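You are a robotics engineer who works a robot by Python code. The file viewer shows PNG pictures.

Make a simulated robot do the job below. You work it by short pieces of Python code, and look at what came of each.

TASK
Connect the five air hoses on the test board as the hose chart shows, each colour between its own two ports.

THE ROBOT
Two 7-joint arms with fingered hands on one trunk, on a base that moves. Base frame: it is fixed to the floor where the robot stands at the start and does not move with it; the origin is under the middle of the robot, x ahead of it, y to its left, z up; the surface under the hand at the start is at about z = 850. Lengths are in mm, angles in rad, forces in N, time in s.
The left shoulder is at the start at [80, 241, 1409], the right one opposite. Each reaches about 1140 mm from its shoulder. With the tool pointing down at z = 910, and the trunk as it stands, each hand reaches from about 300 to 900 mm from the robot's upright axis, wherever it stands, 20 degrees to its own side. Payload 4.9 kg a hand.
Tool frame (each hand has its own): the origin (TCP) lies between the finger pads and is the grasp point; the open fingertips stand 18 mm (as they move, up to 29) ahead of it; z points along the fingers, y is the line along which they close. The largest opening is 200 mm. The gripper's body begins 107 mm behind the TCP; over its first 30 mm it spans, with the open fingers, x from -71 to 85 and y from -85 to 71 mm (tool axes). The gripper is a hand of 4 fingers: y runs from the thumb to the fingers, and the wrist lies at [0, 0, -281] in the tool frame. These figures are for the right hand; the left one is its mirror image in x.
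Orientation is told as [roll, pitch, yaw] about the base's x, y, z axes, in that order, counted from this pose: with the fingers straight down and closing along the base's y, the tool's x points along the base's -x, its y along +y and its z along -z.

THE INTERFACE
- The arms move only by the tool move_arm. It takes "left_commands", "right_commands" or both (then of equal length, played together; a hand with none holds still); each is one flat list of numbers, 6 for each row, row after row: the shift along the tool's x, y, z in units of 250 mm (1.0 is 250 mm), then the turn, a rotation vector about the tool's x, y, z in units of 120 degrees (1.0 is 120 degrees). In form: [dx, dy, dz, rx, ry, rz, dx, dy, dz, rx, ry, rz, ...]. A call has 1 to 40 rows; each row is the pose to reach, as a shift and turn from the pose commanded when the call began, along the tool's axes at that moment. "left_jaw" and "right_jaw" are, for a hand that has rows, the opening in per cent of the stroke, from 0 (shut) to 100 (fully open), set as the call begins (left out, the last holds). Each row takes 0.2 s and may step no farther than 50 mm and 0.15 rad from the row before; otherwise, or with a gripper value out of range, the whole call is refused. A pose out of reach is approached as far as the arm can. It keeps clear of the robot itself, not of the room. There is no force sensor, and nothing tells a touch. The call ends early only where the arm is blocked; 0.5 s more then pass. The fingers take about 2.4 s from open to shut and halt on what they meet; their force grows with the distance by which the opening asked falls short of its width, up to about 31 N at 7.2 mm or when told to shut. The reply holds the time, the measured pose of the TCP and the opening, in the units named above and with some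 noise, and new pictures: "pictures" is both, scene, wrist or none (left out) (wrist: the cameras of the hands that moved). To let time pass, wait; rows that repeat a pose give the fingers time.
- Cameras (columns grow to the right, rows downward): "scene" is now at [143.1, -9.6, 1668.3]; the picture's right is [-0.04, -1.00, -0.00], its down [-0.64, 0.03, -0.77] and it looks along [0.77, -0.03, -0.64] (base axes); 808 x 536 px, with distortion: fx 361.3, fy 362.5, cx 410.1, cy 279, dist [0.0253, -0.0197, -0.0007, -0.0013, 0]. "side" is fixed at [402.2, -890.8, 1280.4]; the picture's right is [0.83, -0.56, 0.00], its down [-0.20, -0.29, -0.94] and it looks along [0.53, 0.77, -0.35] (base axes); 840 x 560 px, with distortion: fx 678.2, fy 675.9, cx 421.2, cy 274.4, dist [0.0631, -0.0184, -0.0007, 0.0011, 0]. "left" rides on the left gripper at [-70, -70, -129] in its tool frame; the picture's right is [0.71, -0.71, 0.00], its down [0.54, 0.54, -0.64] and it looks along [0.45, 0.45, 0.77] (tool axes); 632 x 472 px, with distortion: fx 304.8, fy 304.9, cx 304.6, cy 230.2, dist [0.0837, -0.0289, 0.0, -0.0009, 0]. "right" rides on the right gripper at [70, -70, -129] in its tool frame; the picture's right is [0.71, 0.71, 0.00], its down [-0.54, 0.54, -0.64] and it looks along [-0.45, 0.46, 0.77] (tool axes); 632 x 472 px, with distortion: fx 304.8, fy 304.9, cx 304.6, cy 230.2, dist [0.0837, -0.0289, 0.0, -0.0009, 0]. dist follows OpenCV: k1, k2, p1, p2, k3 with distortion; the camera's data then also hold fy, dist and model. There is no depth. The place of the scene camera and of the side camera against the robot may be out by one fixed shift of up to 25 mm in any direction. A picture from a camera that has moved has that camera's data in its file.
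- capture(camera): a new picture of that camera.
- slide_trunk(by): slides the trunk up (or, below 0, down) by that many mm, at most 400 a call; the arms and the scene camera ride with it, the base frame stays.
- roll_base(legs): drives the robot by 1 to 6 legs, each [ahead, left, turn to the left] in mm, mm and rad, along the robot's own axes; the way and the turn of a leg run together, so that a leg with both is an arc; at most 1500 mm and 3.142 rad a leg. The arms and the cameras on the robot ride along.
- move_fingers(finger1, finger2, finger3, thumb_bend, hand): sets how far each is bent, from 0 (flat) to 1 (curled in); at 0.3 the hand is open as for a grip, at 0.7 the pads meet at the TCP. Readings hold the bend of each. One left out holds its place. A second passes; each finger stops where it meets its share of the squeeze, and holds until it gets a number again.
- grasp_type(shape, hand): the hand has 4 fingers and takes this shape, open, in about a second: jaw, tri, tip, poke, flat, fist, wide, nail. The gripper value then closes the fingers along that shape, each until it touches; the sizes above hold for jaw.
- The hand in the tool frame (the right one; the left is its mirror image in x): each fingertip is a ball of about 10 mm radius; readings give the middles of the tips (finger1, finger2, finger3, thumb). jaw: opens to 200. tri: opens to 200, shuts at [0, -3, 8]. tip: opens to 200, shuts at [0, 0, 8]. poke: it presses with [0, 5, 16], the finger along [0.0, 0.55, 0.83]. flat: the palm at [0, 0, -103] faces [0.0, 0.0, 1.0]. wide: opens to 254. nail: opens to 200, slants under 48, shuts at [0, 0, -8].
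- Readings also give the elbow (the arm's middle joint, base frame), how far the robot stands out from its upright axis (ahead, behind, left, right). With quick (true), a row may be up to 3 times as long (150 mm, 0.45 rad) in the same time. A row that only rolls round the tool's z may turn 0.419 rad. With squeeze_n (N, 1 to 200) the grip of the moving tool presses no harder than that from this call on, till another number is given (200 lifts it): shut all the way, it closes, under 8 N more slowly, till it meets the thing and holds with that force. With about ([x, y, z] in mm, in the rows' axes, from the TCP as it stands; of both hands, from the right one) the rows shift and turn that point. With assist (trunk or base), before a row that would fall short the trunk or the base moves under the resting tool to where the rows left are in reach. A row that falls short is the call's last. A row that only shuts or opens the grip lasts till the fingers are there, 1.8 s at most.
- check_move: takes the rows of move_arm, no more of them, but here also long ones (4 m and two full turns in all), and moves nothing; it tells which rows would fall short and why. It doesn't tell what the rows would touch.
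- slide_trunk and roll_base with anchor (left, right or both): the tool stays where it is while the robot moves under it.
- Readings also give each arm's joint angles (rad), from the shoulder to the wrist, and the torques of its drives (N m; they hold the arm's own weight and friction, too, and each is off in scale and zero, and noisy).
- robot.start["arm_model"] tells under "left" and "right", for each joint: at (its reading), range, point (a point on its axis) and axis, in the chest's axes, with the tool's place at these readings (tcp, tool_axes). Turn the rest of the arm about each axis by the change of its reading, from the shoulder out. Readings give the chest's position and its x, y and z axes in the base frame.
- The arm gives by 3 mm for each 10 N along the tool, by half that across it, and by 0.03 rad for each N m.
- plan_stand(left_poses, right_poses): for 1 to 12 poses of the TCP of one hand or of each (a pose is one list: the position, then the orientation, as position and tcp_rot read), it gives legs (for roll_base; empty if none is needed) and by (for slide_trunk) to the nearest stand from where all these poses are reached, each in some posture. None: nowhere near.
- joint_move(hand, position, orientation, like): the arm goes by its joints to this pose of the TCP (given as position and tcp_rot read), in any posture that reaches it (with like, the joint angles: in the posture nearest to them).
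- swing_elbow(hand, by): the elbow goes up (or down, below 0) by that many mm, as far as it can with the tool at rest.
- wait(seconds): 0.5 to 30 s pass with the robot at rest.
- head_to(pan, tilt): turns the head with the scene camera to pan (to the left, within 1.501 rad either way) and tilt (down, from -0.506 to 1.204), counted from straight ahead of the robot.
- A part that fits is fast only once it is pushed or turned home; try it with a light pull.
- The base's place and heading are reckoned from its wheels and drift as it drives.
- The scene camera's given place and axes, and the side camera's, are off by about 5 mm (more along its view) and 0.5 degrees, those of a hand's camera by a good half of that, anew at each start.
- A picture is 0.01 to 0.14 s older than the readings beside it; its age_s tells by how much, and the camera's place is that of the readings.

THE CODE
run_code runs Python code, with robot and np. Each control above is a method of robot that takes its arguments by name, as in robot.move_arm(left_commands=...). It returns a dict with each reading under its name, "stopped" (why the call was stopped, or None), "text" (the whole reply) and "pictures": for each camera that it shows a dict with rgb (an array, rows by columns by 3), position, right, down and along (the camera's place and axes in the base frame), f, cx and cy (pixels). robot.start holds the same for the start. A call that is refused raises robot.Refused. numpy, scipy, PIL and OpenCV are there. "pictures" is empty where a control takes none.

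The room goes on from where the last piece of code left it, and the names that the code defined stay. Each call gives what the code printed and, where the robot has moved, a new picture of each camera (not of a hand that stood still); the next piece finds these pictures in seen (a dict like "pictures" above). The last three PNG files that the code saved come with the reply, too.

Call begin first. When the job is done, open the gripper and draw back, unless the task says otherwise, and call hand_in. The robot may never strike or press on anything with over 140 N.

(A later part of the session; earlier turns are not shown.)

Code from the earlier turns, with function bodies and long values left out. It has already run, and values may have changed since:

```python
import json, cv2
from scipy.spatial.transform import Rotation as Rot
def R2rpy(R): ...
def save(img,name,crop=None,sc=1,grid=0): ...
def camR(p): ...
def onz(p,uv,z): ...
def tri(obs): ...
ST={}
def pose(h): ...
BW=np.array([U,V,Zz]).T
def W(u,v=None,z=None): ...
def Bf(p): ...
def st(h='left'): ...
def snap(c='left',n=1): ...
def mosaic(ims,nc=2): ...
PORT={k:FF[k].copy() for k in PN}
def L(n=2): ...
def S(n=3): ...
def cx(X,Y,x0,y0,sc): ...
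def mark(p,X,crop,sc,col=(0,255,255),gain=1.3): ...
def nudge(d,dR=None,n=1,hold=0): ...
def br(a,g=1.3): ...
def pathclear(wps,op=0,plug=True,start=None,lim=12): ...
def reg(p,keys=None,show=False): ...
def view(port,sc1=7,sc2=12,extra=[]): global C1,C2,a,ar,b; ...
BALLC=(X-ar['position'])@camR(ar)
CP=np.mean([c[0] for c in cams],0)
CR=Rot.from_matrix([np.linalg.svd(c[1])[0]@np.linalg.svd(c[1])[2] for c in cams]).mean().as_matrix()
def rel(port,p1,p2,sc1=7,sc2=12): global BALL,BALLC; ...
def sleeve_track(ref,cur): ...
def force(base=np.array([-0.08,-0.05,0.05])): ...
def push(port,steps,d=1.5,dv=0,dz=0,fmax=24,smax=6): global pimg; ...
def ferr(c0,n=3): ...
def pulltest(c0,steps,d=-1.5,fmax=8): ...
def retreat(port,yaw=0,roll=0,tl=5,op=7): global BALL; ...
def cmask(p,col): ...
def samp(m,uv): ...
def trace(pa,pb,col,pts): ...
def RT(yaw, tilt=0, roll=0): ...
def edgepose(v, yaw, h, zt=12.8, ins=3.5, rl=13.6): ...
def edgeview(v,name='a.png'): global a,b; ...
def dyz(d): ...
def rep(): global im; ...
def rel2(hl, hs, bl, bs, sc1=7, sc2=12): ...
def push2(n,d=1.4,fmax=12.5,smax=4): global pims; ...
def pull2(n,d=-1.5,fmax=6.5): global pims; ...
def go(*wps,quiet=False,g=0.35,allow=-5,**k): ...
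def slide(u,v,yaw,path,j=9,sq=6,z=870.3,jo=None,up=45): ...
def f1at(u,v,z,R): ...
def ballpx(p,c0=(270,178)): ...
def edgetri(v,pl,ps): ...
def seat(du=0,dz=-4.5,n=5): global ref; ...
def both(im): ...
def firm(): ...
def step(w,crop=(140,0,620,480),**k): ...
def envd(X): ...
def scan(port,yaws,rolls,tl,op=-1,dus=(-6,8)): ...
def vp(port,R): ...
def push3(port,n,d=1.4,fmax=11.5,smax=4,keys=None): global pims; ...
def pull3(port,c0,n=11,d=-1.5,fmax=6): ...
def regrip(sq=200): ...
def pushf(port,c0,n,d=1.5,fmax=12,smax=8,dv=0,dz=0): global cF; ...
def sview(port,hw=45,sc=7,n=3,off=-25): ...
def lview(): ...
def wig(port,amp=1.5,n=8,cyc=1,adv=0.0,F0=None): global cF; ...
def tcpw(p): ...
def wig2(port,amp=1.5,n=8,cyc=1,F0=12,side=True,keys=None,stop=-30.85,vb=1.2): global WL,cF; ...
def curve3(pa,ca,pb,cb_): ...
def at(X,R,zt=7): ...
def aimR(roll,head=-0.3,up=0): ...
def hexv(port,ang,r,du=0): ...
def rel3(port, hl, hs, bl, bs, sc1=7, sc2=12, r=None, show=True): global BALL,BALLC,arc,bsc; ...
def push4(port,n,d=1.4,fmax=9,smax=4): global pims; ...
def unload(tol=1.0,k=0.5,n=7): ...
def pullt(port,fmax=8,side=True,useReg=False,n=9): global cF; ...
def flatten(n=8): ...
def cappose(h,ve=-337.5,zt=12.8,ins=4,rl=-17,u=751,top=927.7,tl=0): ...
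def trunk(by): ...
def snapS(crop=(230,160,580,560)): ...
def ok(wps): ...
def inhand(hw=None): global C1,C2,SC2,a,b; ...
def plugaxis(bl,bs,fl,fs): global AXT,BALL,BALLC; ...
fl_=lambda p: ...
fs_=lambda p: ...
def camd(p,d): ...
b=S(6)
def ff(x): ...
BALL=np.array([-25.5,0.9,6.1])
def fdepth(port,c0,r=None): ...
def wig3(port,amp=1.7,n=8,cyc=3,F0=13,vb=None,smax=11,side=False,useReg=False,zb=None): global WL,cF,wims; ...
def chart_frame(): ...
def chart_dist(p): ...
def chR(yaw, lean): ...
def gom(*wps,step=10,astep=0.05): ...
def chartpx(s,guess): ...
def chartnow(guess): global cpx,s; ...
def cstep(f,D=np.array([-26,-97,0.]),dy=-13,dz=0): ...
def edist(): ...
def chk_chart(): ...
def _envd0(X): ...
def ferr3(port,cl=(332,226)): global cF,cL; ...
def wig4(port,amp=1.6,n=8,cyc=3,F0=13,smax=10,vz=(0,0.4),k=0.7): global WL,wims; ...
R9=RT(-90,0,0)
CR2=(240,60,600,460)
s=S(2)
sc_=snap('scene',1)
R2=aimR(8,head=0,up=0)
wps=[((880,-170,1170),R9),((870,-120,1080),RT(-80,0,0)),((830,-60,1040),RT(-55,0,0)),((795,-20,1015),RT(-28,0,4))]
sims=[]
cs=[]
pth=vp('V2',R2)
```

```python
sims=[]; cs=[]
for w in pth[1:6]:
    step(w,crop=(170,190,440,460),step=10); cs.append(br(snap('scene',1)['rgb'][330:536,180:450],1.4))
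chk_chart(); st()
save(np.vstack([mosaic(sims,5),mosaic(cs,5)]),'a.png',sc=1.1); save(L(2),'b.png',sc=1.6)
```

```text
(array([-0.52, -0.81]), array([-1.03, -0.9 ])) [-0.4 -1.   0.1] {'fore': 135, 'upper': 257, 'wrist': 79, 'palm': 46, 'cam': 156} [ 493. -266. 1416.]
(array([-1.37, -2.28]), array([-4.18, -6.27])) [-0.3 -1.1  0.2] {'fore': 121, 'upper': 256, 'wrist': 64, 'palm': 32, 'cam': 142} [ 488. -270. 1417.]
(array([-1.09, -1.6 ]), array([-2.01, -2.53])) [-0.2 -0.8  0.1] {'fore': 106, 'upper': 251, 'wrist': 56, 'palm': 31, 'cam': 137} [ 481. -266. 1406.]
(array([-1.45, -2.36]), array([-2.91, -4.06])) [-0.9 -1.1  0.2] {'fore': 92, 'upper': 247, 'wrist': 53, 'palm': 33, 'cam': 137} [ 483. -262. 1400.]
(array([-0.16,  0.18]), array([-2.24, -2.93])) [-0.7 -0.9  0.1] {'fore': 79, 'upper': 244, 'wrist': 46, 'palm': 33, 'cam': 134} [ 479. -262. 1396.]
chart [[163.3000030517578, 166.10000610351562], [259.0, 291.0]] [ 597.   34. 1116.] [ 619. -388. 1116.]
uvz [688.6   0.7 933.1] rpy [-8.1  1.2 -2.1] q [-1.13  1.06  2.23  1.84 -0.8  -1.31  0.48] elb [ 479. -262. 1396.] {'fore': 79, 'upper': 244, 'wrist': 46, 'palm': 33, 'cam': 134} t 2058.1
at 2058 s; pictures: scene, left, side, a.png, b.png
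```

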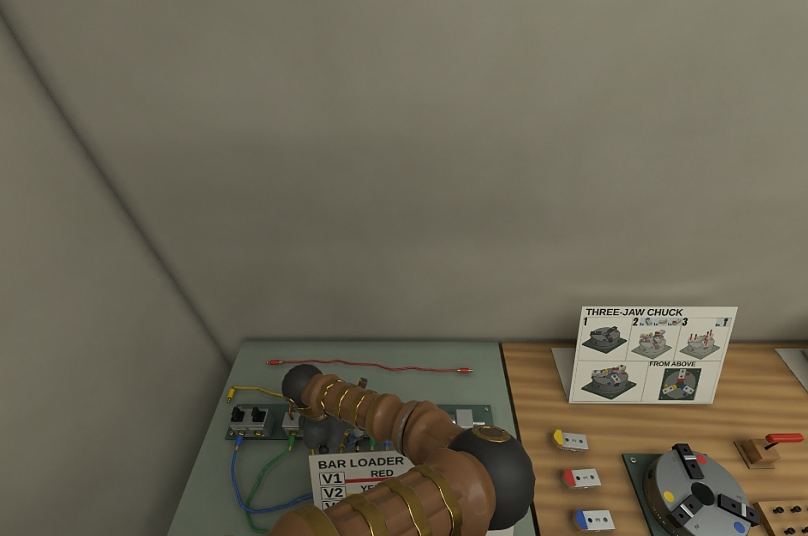

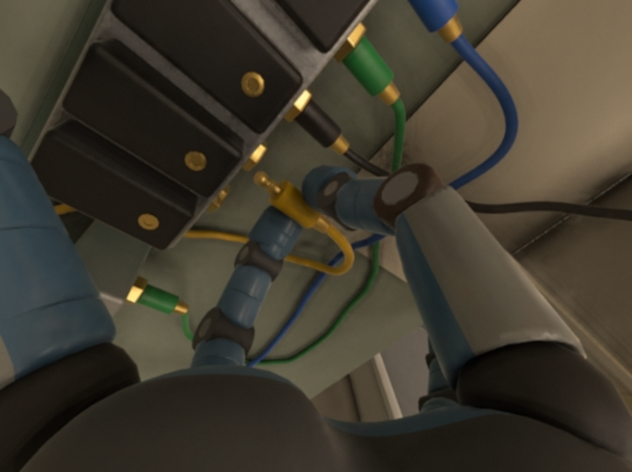

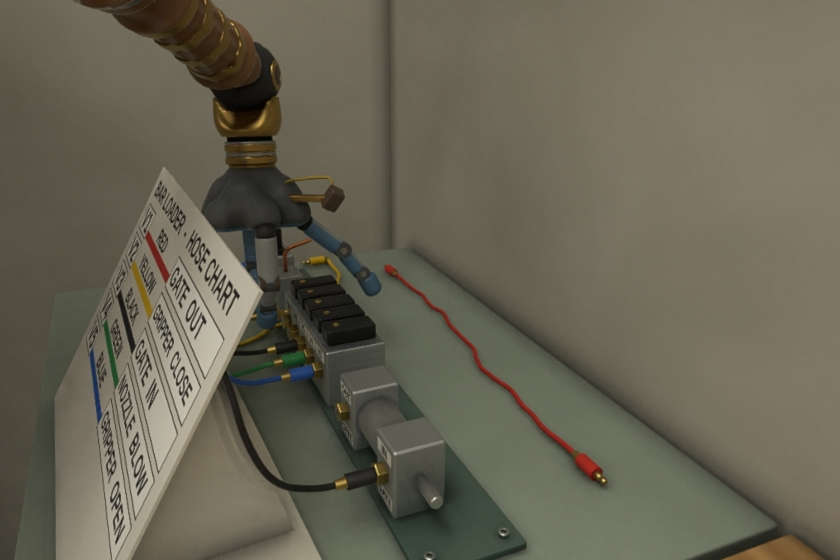

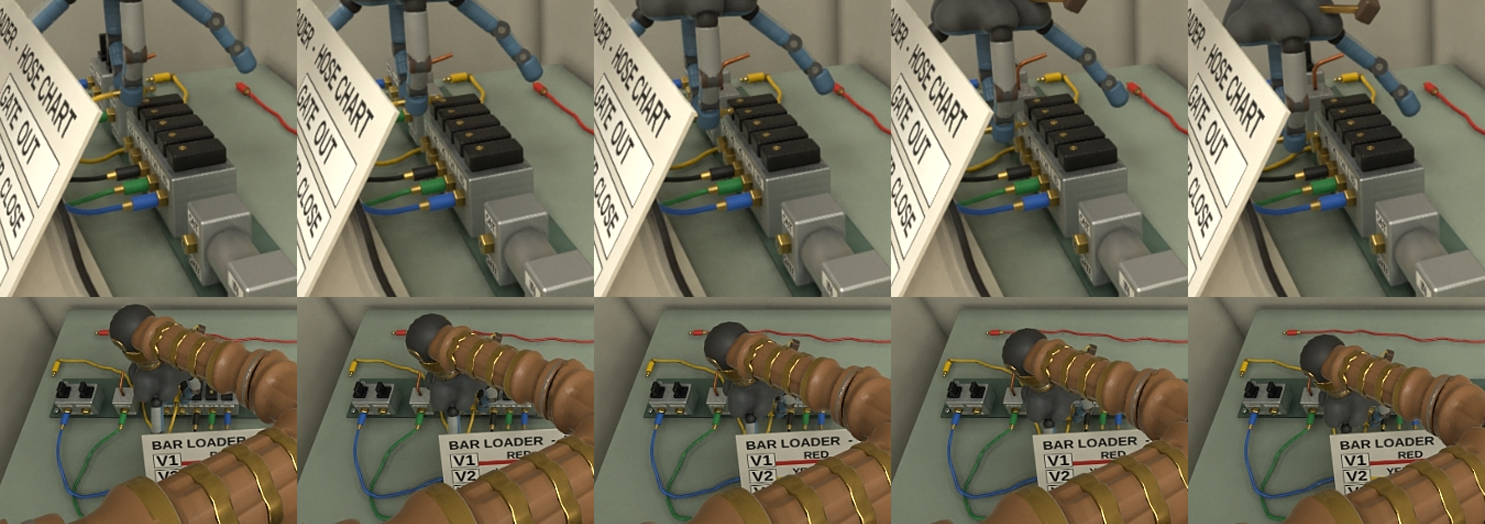

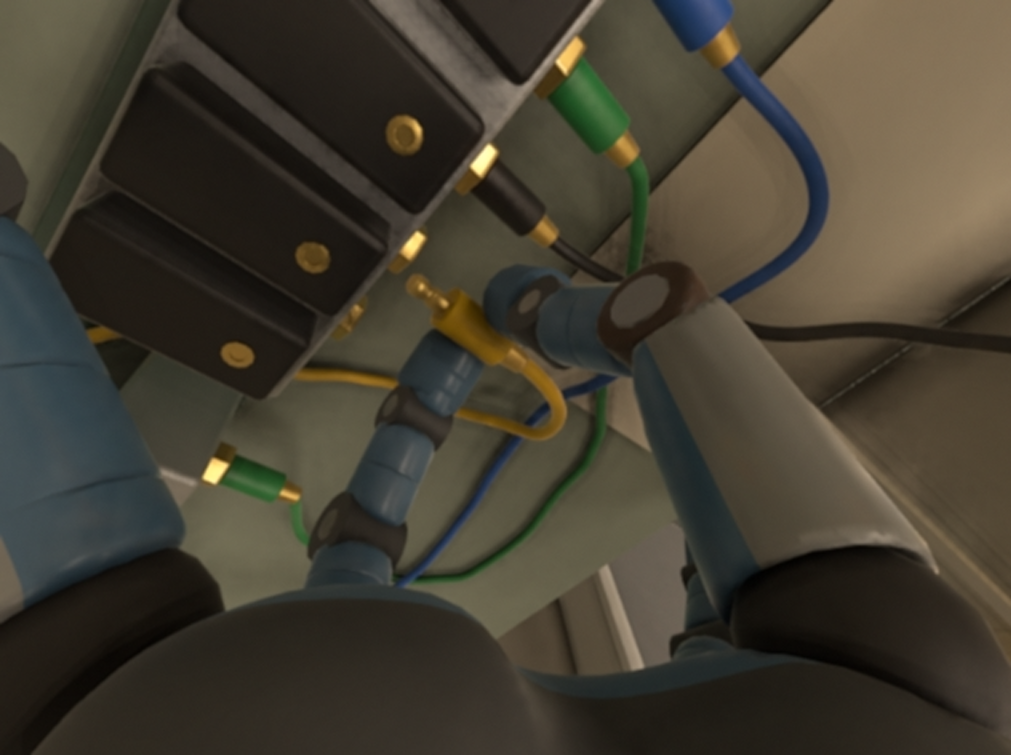

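```python
step(pth[6],step=8)
view('V2',extra=[pose('left')[0]+pose('left')[1]@BALL]); print(tcpw(ar))
```

```text
(array([-0.35, -0.19]), array([-1.66, -2.53])) [-0.2 -0.6  0.1] {'fore': 66, 'upper': 239, 'wrist': 43, 'palm': 36, 'cam': 135} [ 475. -258. 1391.]
reg ['D1', 'D2', 'D3'] shift [ 0.45 -1.84 -0.14] [ 0.2 -0.4  0.7] res [-0.3  0.1  0.4 -0.2 -0.   0. ]
(214, 125, 310, 221) (255, 305, 311, 361)
(array([684.1,  -2.5, 918.5]), array([-8.1,  1.3, -2.1]))
at 2059 s; pictures: scene, left, side, a.png
```

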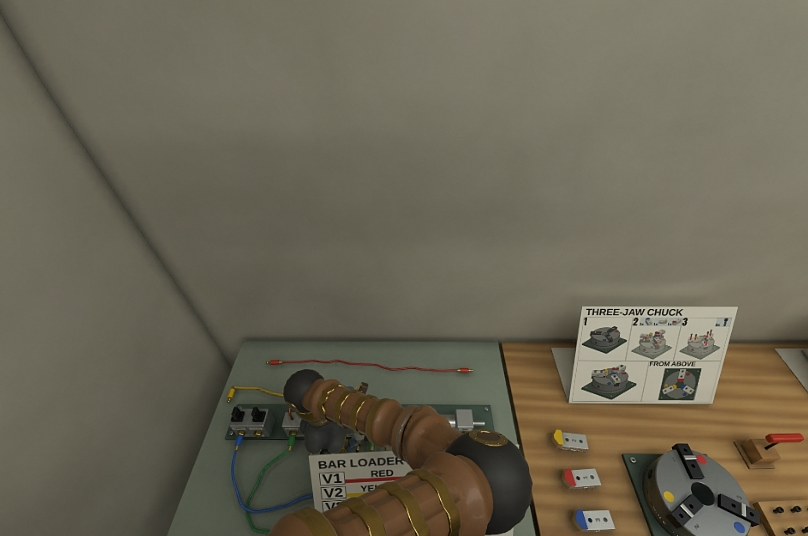

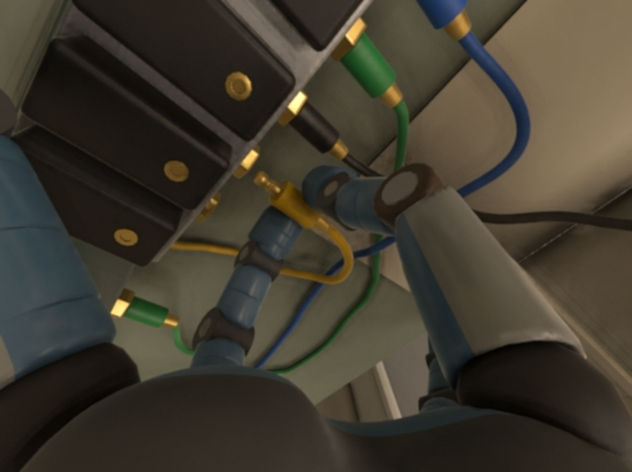

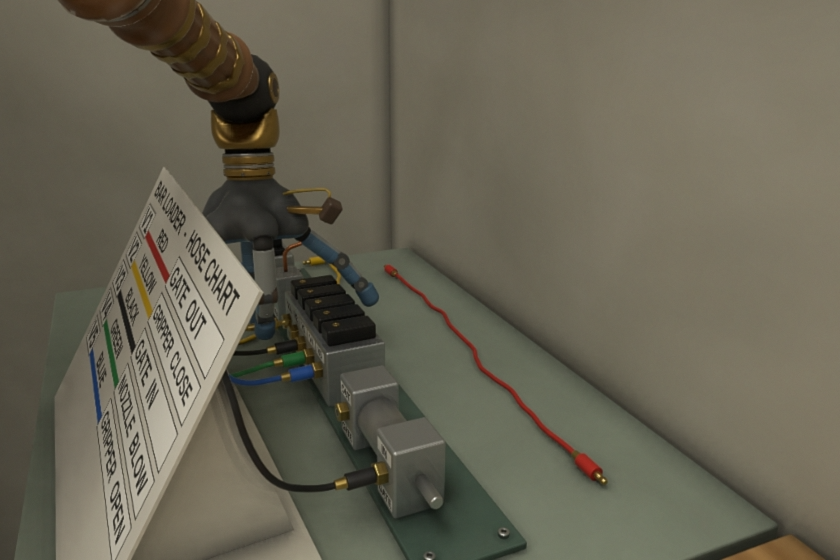

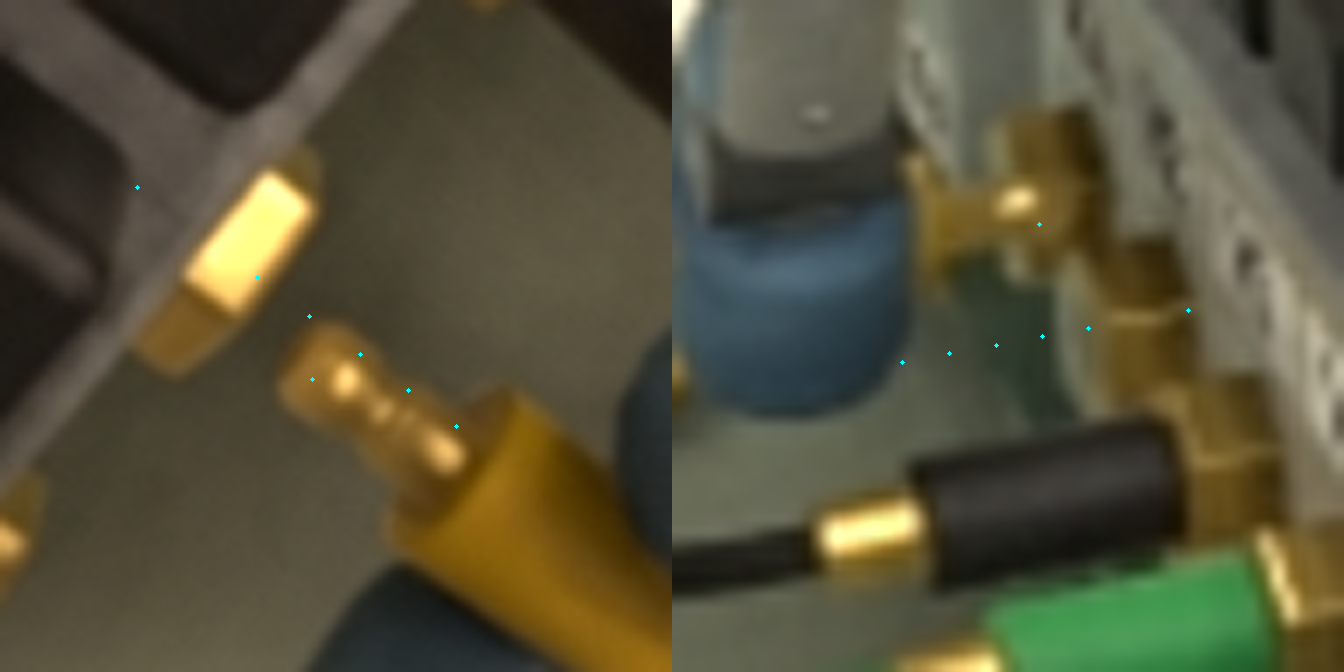

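```python
d=rel('V2',(330,374),(1022,216))
save(np.hstack([mark(ar,[],(285,190,365,270),8,gain=1.6),mark(b,[],(232,310,272,350),16,gain=2.0)]),'a.png')
```

```text
rel [-5.   -2.63 14.85] [0.8, 0.8] tool [-28.98   2.29   7.16]
at 2059 s; pictures: a.png
```

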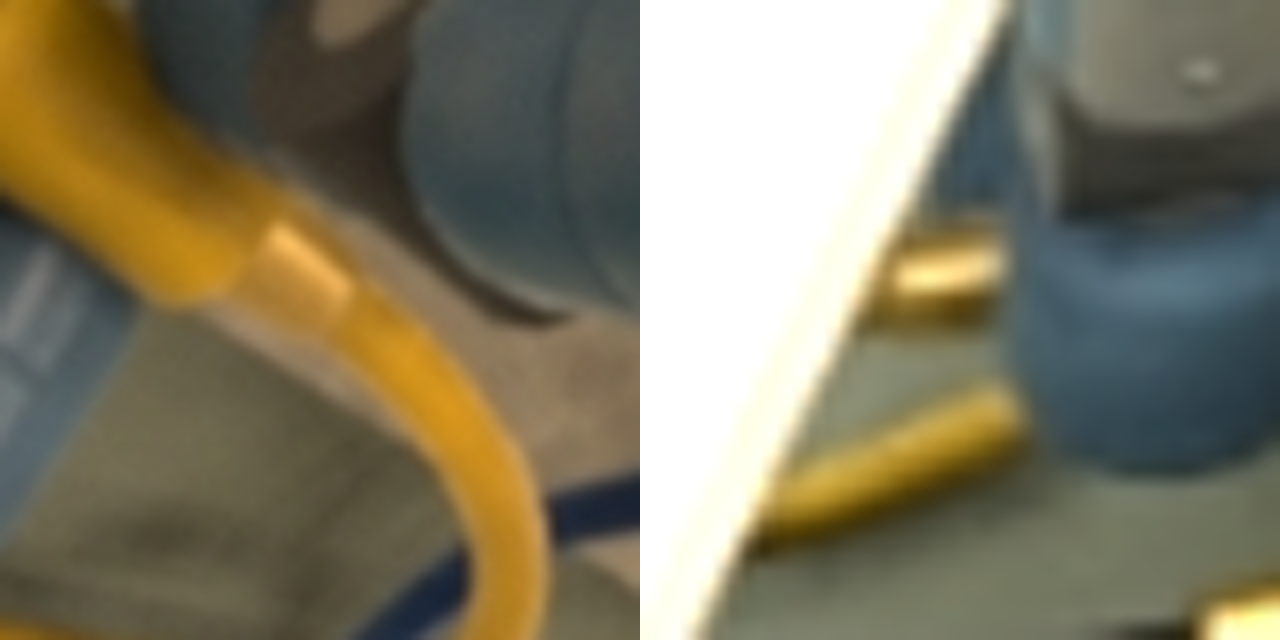

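```python
u1=cx(298,275,285,190,8); u2=cx(945-640,280,232,310,16)
X,e=tri([(ar,u1),(b,u2)]); Fr=Bf(X-PORT['V2']); print(Fr.round(2),e); ax=d-Fr; print('len',np.linalg.norm(ax).round(1),'head',np.degrees(np.arctan2(ax[1],ax[0])).round(1),'up',np.degrees(np.arctan2(ax[2],ax[0])).round(1))
print('tool',(CP+CR@((X-ar['position'])@camR(ar))).round(1))
```

```text
[-48.15  -3.17  17.84] [0.1, 0.1]
len 43.3 head 0.7 up -4.0
tool [14.2 -0.1  5.4]
at 2059 s; pictures: none, as the robot has not moved
```

```python
FT=CP+CR@((X-ar['position'])@camR(ar)); AXT=(BALL-FT)/np.linalg.norm(BALL-FT)
R2=aimR(8,head=0,up=-0.5); print(np.degrees(R2rpy(BW.T@R2)).round(1))
def ballnow(port):
    a_=reg(L(2)); return Bf(a_['position']+camR(a_)@BALLC-PORT[port])
def moveball(port,target,R=None,n=3):
    p,R0_=pose('left'); cur=ballnow(port); R=R0_ if R is None else R
    dR=Rot.from_matrix(R0_.T@R).as_rotvec(); d_=np.array(target)-cur+Bf(R0_@BALL-R@BALL)
    nudge(d_,dR=dR,n=n,hold=2); c=ballnow(port); print('ball',c.round(2),force(),ST['left_fingertips'][0]); return c
moveball('V2',(-5,0,7),R2)
moveball('V2',(-4.7,0,0))
view('V2',extra=[PORT['V2']+W(*ballnow('V2'))]); st()
```

```text
[-8.  -2.2 -2.8]
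ball [-5.01  0.02  7.07] [ 0.5 -1.1  0.2] [-140.0, 0.0, -9.9]
ball [-4.1  -0.3   0.05] [ 0.4 -1.2  0.2] [-140.0, 0.0, -9.9]
reg ['D1', 'D2', 'D3'] shift [ 0.19 -1.18  0.14] [-0.1 -0.7  0.7] res [-0.3  0.1  0.3 -0.3 -0.   0.1]
(219, 135, 315, 231) (255, 305, 311, 361)
uvz [685.8   1.8 902.6] rpy [-7.9 -2.1 -3. ] q [-1.16  1.02  2.28  1.81 -0.69 -1.25  0.44] elb [ 465. -256. 1377.] {'fore': 44, 'upper': 235, 'wrist': 32, 'palm': 38, 'cam': 133} t 2061.6
at 2062 s; pictures: scene, left, side, a.png
```

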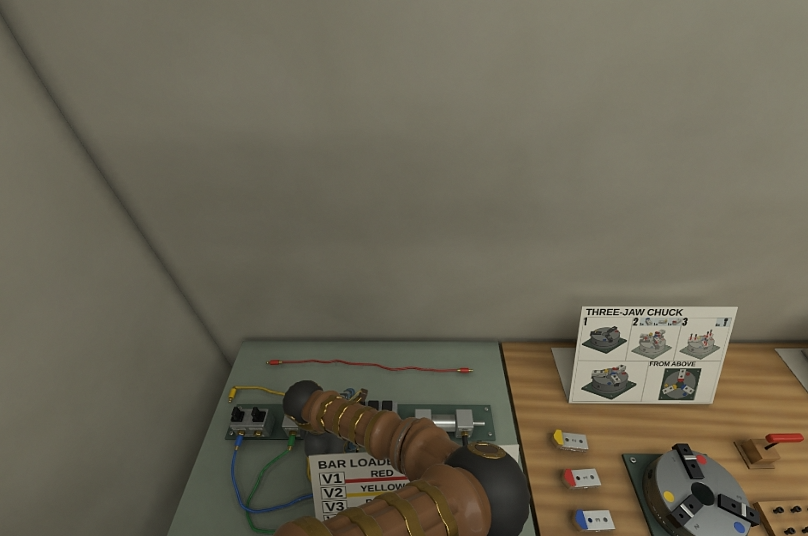

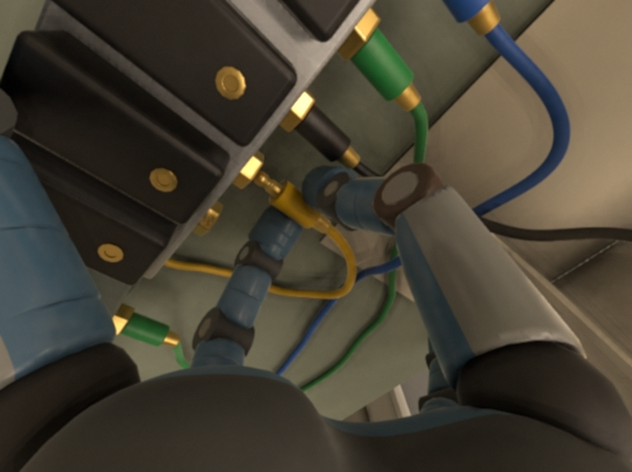

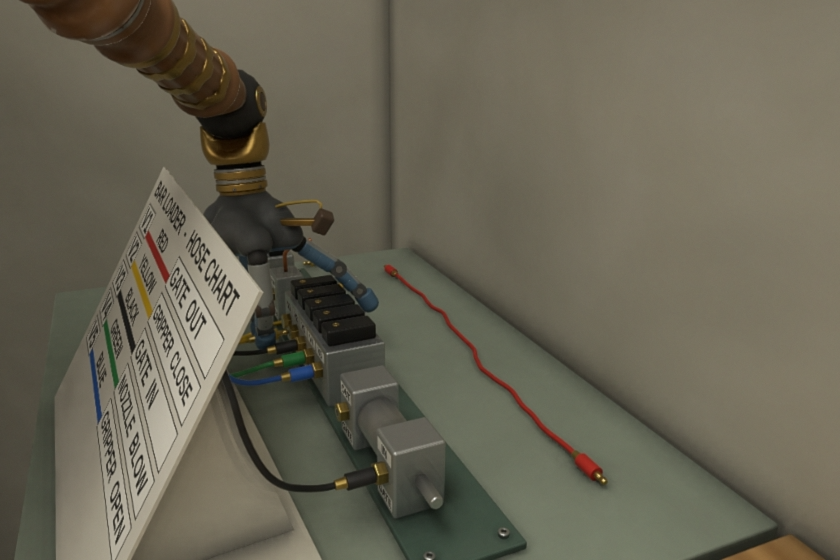

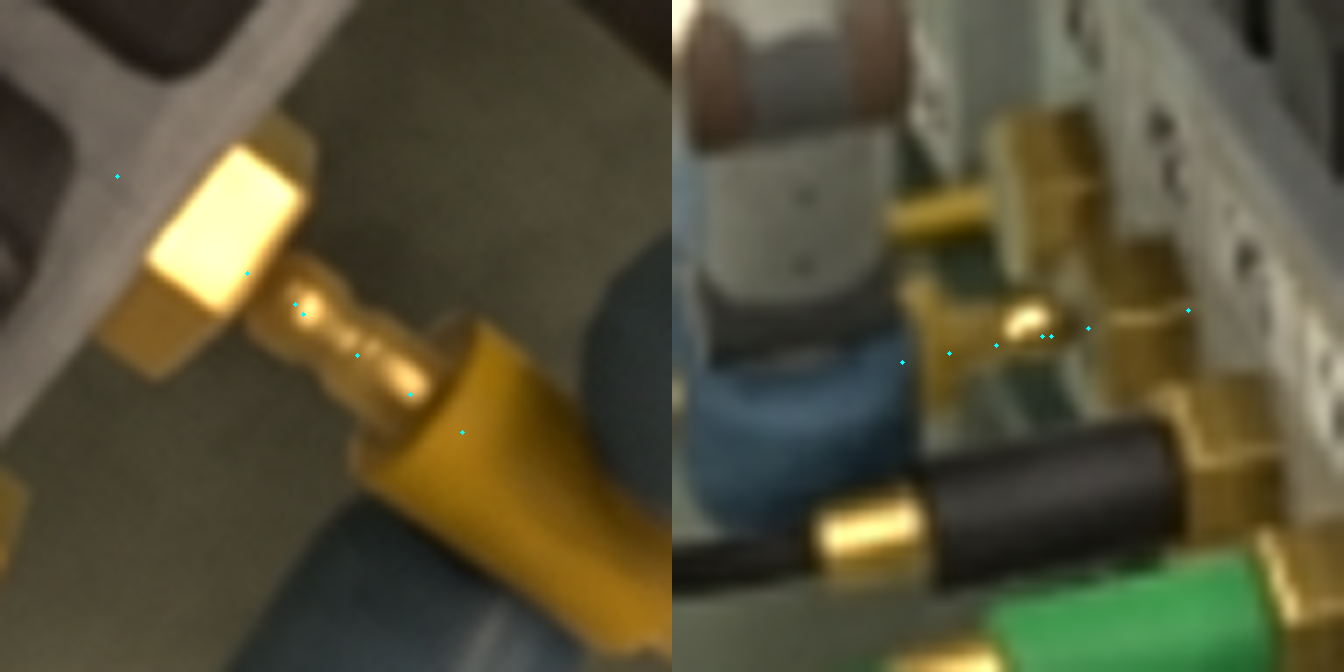

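```python
nudge((0,0.3,0),hold=1)
REF=L(2);PUSH=[-4.1];FB=force()*[0,1,1]; print(FB)
push4('V2',10,fmax=5.5,smax=5)
print(ballnow('V2'),ST['left_fingertips'])
save(np.hstack([mark(reg(L(2)),[PORT['V2']+W(d,0,0) for d in (0,-5,-10,-20,-30,-35,-40,-50)],(250,155,350,265),6,gain=1.7),cv2.resize(sview('V2',hw=40,sc=12,n=5),(943,660))]),'a.png')
```

```text
[ 0.  -1.2  0.2]
cmd -2.7 ball [-2.8  1.8  0.8] slip [0.15 0.07] F [ 0.1 -0.9  0.1]
cmd -1.3 ball [-1.4  0.3 -1.4] slip [0.14 0.04] F [-0.6 -1.1  0.1]
cmd 0.1 ball [1.1 0.9 0.1] slip [0.18 0.08] F [-0.4 -1.2  0.2]
cmd 1.5 ball [ 0.6  1.8 -0.9] slip [-0.15  0.62] F [ 1.4 -1.   0.2]
cmd 2.9 ball [2.4 1.7 0.4] slip [-0.09  0.63] F [ 2.3 -1.1  0.2]
cmd 4.3 ball [2.9 1.6 0.5] slip [0.05 0.69] F [ 3.4 -0.3  0.2]
cmd 5.7 ball [4.  0.6 0.7] slip [0.25 0.75] F [4.4 0.1 0.1]
cmd 7.1 ball [ 6.9  0.7 -0.4] slip [0.16 0.69] F [3.8 0.3 0.1]
cmd 8.5 ball [7.2 0.6 0. ] slip [0.23 0.74] F [ 4.2 -0.   0.1]
cmd 9.9 ball [ 7.6  1.2 -0.5] slip [0.33 0.78] F [5.5 0.8 0.1]
[ 6.407 -0.464 -0.488] [[-140.0, 0.0, -9.9], [0.8, 13.4, 7.4], [140.6, 0.0, -9.8], [0.5, -13.1, 6.2]]
at 2068 s; pictures: scene, left, side, b.png, a.png
```

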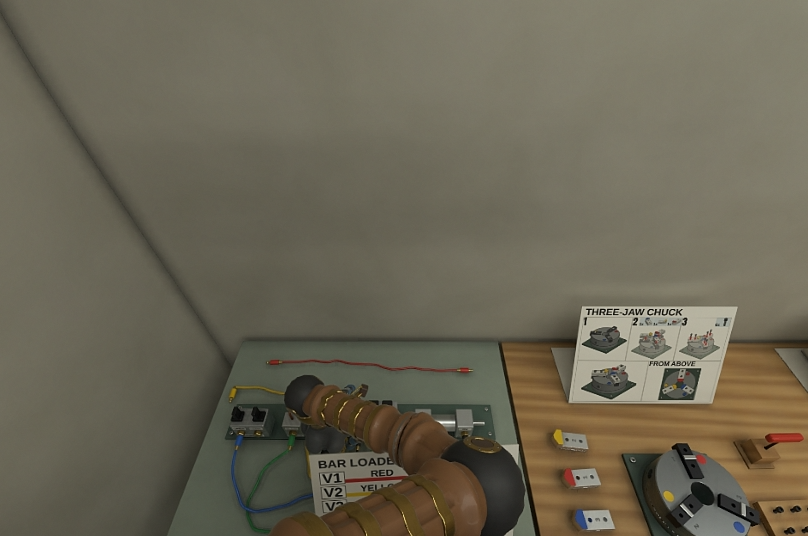

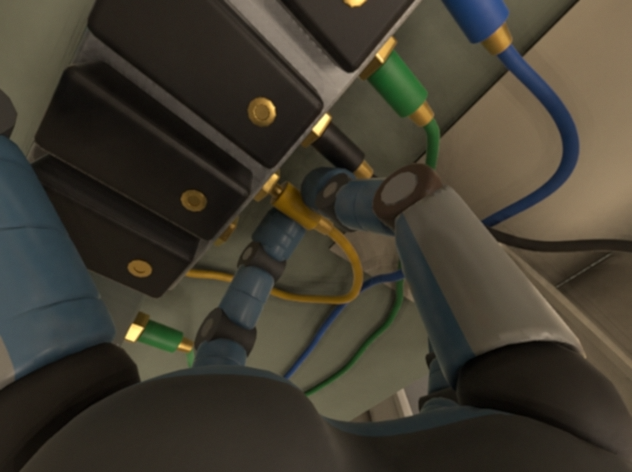

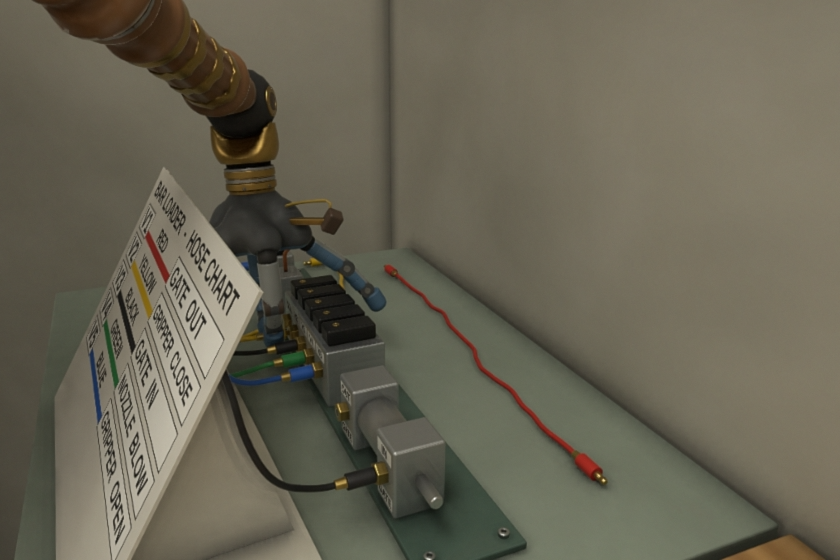

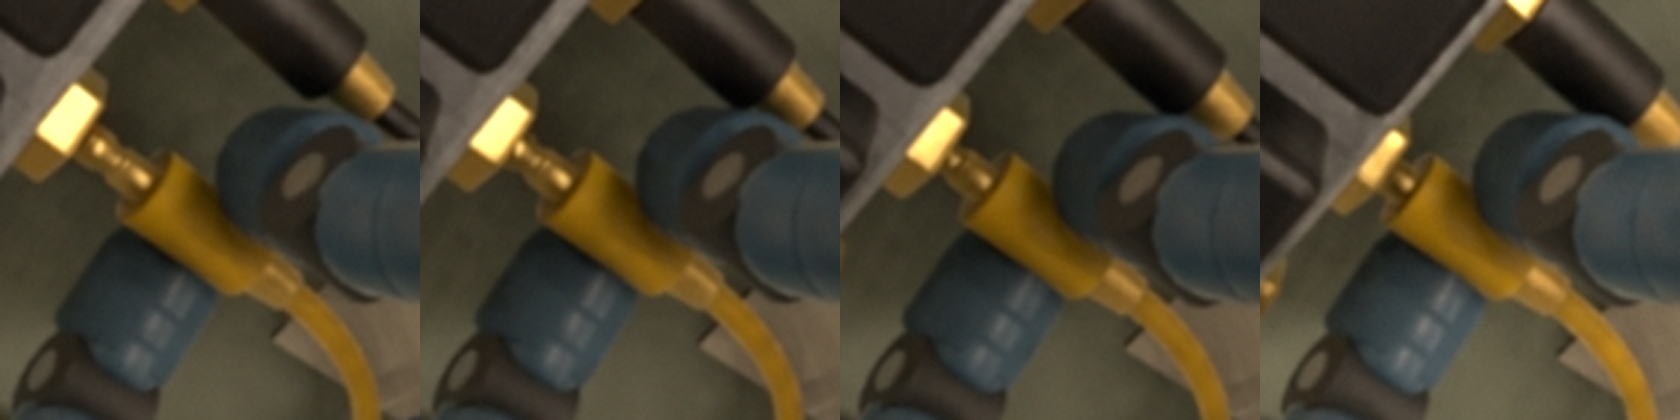

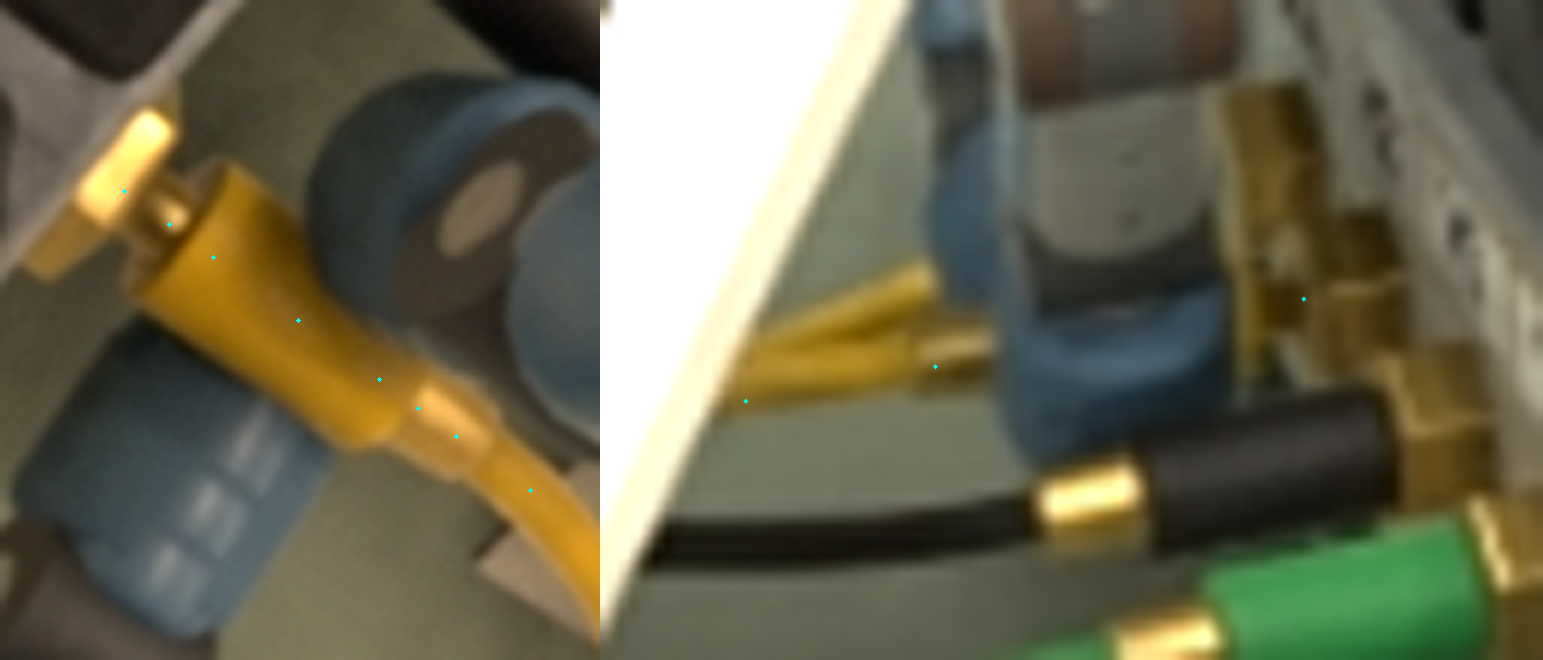

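```python
def axview(port,name='a.png'):
    a_=L(2); a_=reg(a_) if port[0]=='V' else a_
    save(np.hstack([mark(a_,[PORT[port]+W(d,0,0) for d in (0,-5,-10,-20,-30,-35,-40,-50)],(250,155,350,265),6,gain=1.7),cv2.resize(sview(port,hw=40,sc=12,n=5),(943,660))]),name)
unload(); regrip(); flatten(); REF=L(2); PUSH=[0]; print(ballnow('V2'),force())
nudge((3.5,0.5,0),n=2,hold=1); PUSH[0]+=3.5
wig3('V2',cyc=2,F0=12,side=False,useReg=True,smax=9)
print(ballnow('V2'),ST['left_fingertips']); axview('V2')
```

```text
unloaded [-1.6 -1.2  0.1] [np.float64(5.25)]
[0.11, 0.69, 0.12, 0.68] [[-137.9, 0.5, -7.0], [-0.2, 13.7, 6.7], [133.9, 0.1, -3.2], [-0.4, -12.3, 6.4]] [-1.5 -0.9  0.1]
[0.1, 0.69, 0.11, 0.68] [[-138.7, 0.4, -9.1], [-0.2, 13.7, 6.7], [134.0, 0.0, -4.7], [-0.4, -12.3, 6.4]] [-0.4 -0.8  0.1]
[0.1, 0.69, 0.0, 0.68] [[-138.7, 0.4, -9.1], [-0.2, 13.7, 6.7], [144.4, -0.2, -10.8], [-0.4, -12.3, 6.4]]
[ 5.242 -0.242 -0.058] [-1.3 -1.4  0.2]
cyc 0 cmd 9.2 off [0. 0.] F [10.3  2.2 -0. ] hand [-21.6  -0.4   5.8] slip [1.6 0.5] plug -22.4 f2x 1.5 
cyc 1 cmd 10.7 off [0. 0.] F [11.1  2.5 -0.1] hand [-19.5  -0.4   5.6] slip [2.2 0.5] plug -20.5 f2x 1.5 
[11.966 -0.414 -0.924] [[-138.7, 0.4, -9.1], [1.5, 13.2, 6.5], [144.4, -0.2, -10.8], [-0.4, -12.3, 6.4]]
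at 2087 s; pictures: scene, left, side, b.png, a.png
```

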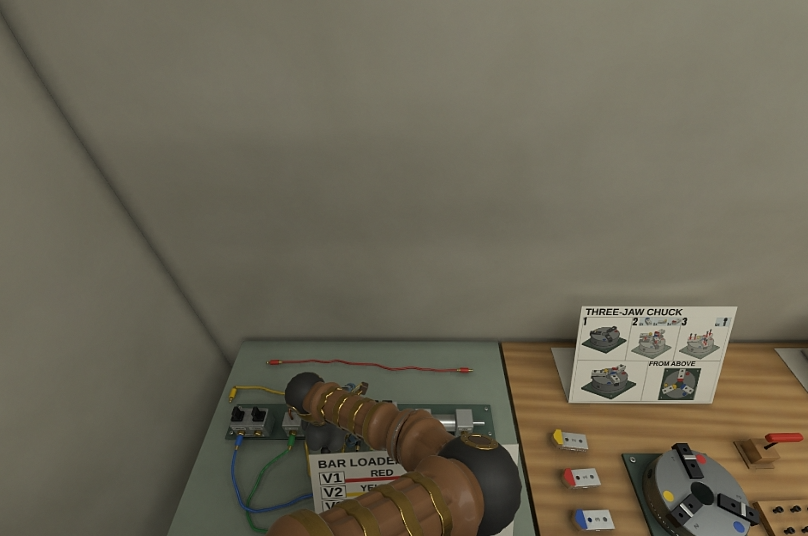

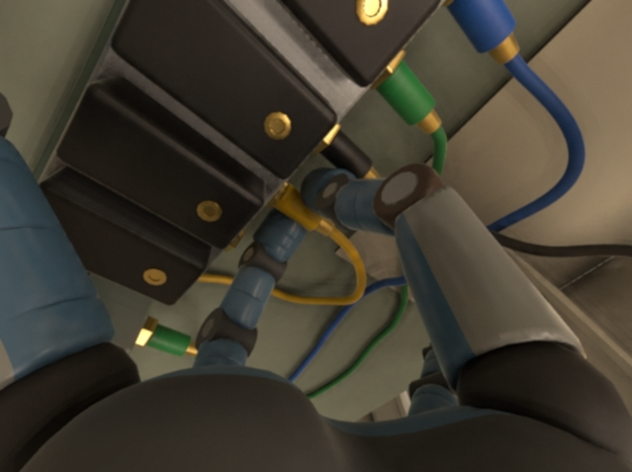

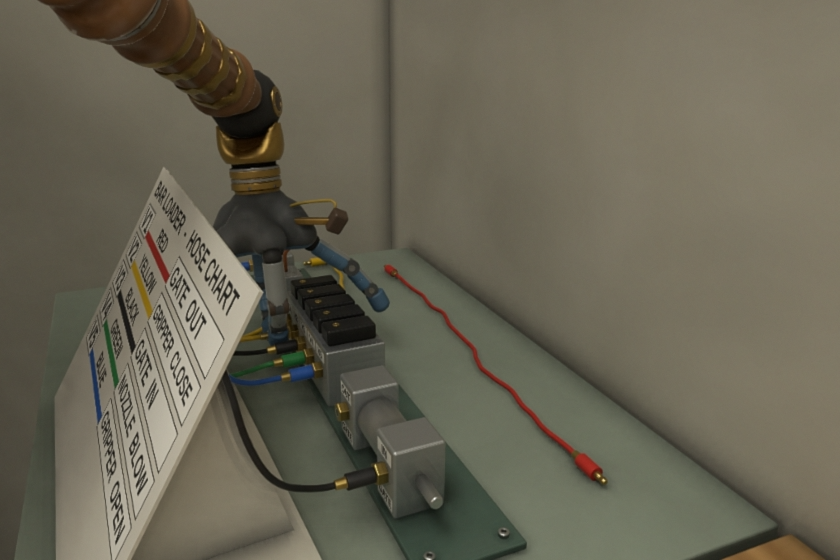

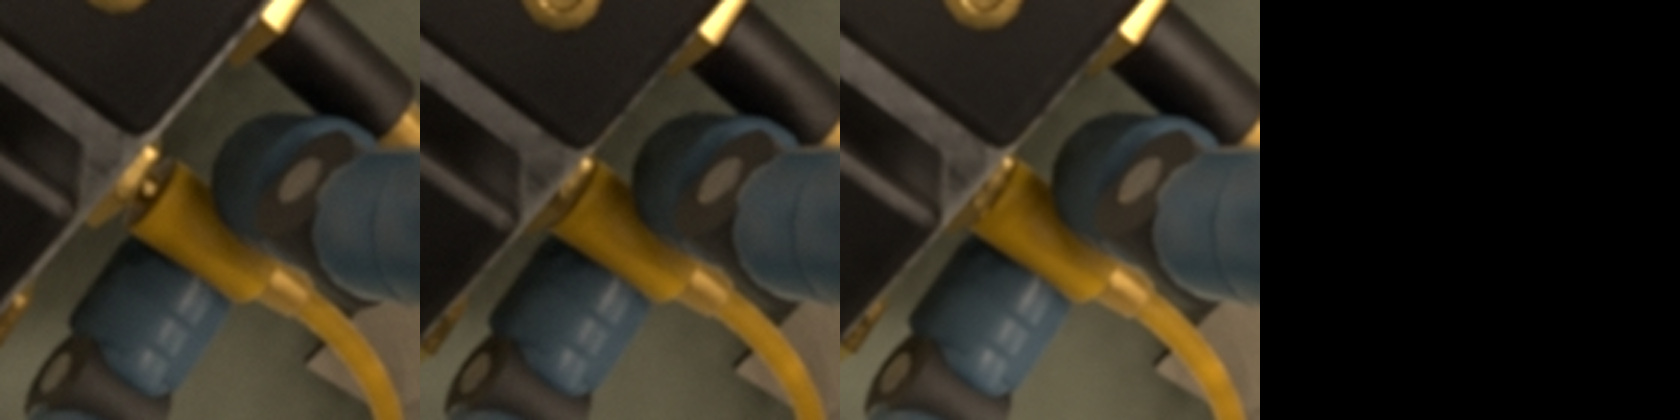

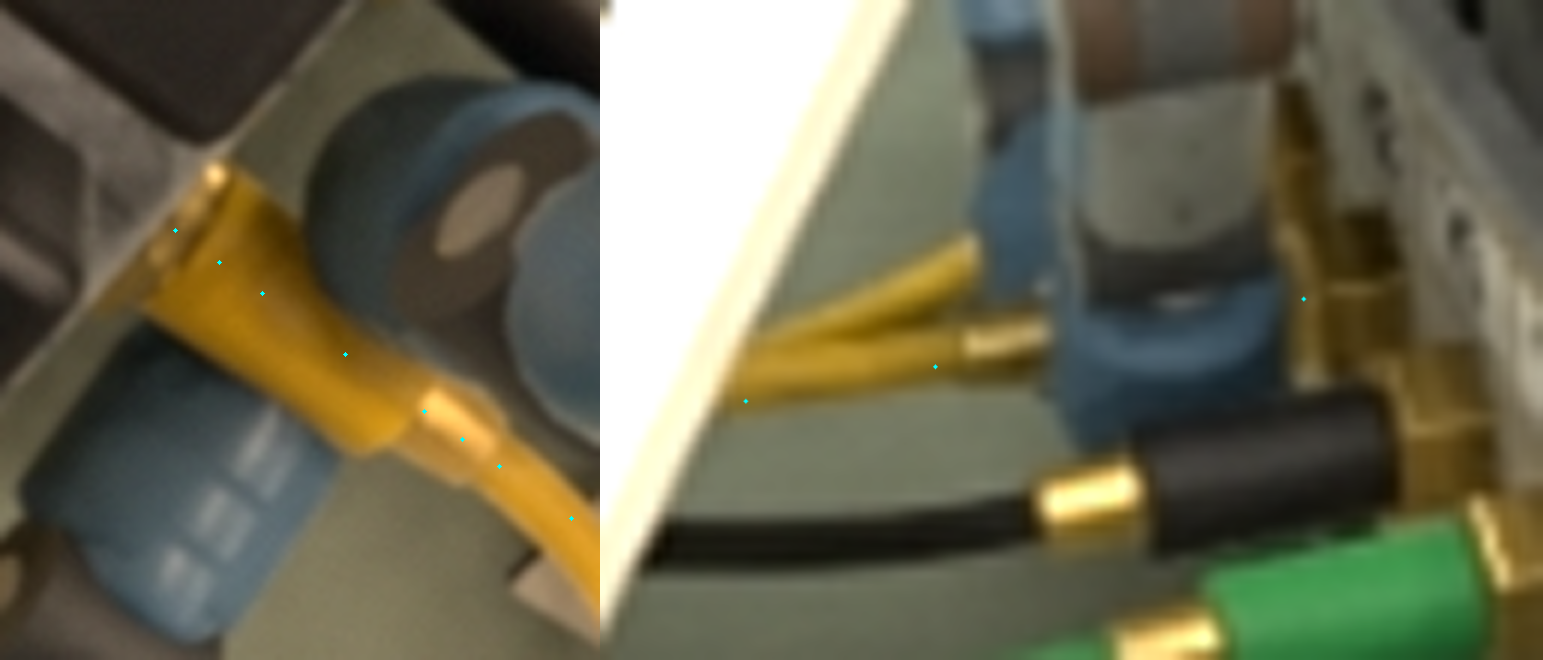

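```python
wig3('V2',cyc=2,F0=13.5,side=False,useReg=True,smax=9)
print(ballnow('V2'),ST['left_fingertips']); axview('V2')
```

```text
cyc 0 cmd 14.7 off [0. 0.] F [12.5  2.5 -0. ] hand [-15.9  -0.1   5.4] slip [ 0.6 -0.6] plug -15.9 f2x 3.1 
cyc 1 cmd 15.5 off [0. 0.] F [13.3  2.2  0. ] hand [-15.2   0.1   5.2] slip [ 0.5 -0.9] plug -15.1 f2x 3.1 
[14.325 -0.488 -1.419] [[-138.7, 0.4, -9.1], [3.1, 13.1, 6.8], [144.4, -0.2, -10.8], [0.0, -12.2, 7.1]]
at 2095 s; pictures: scene, side, b.png, a.png
```

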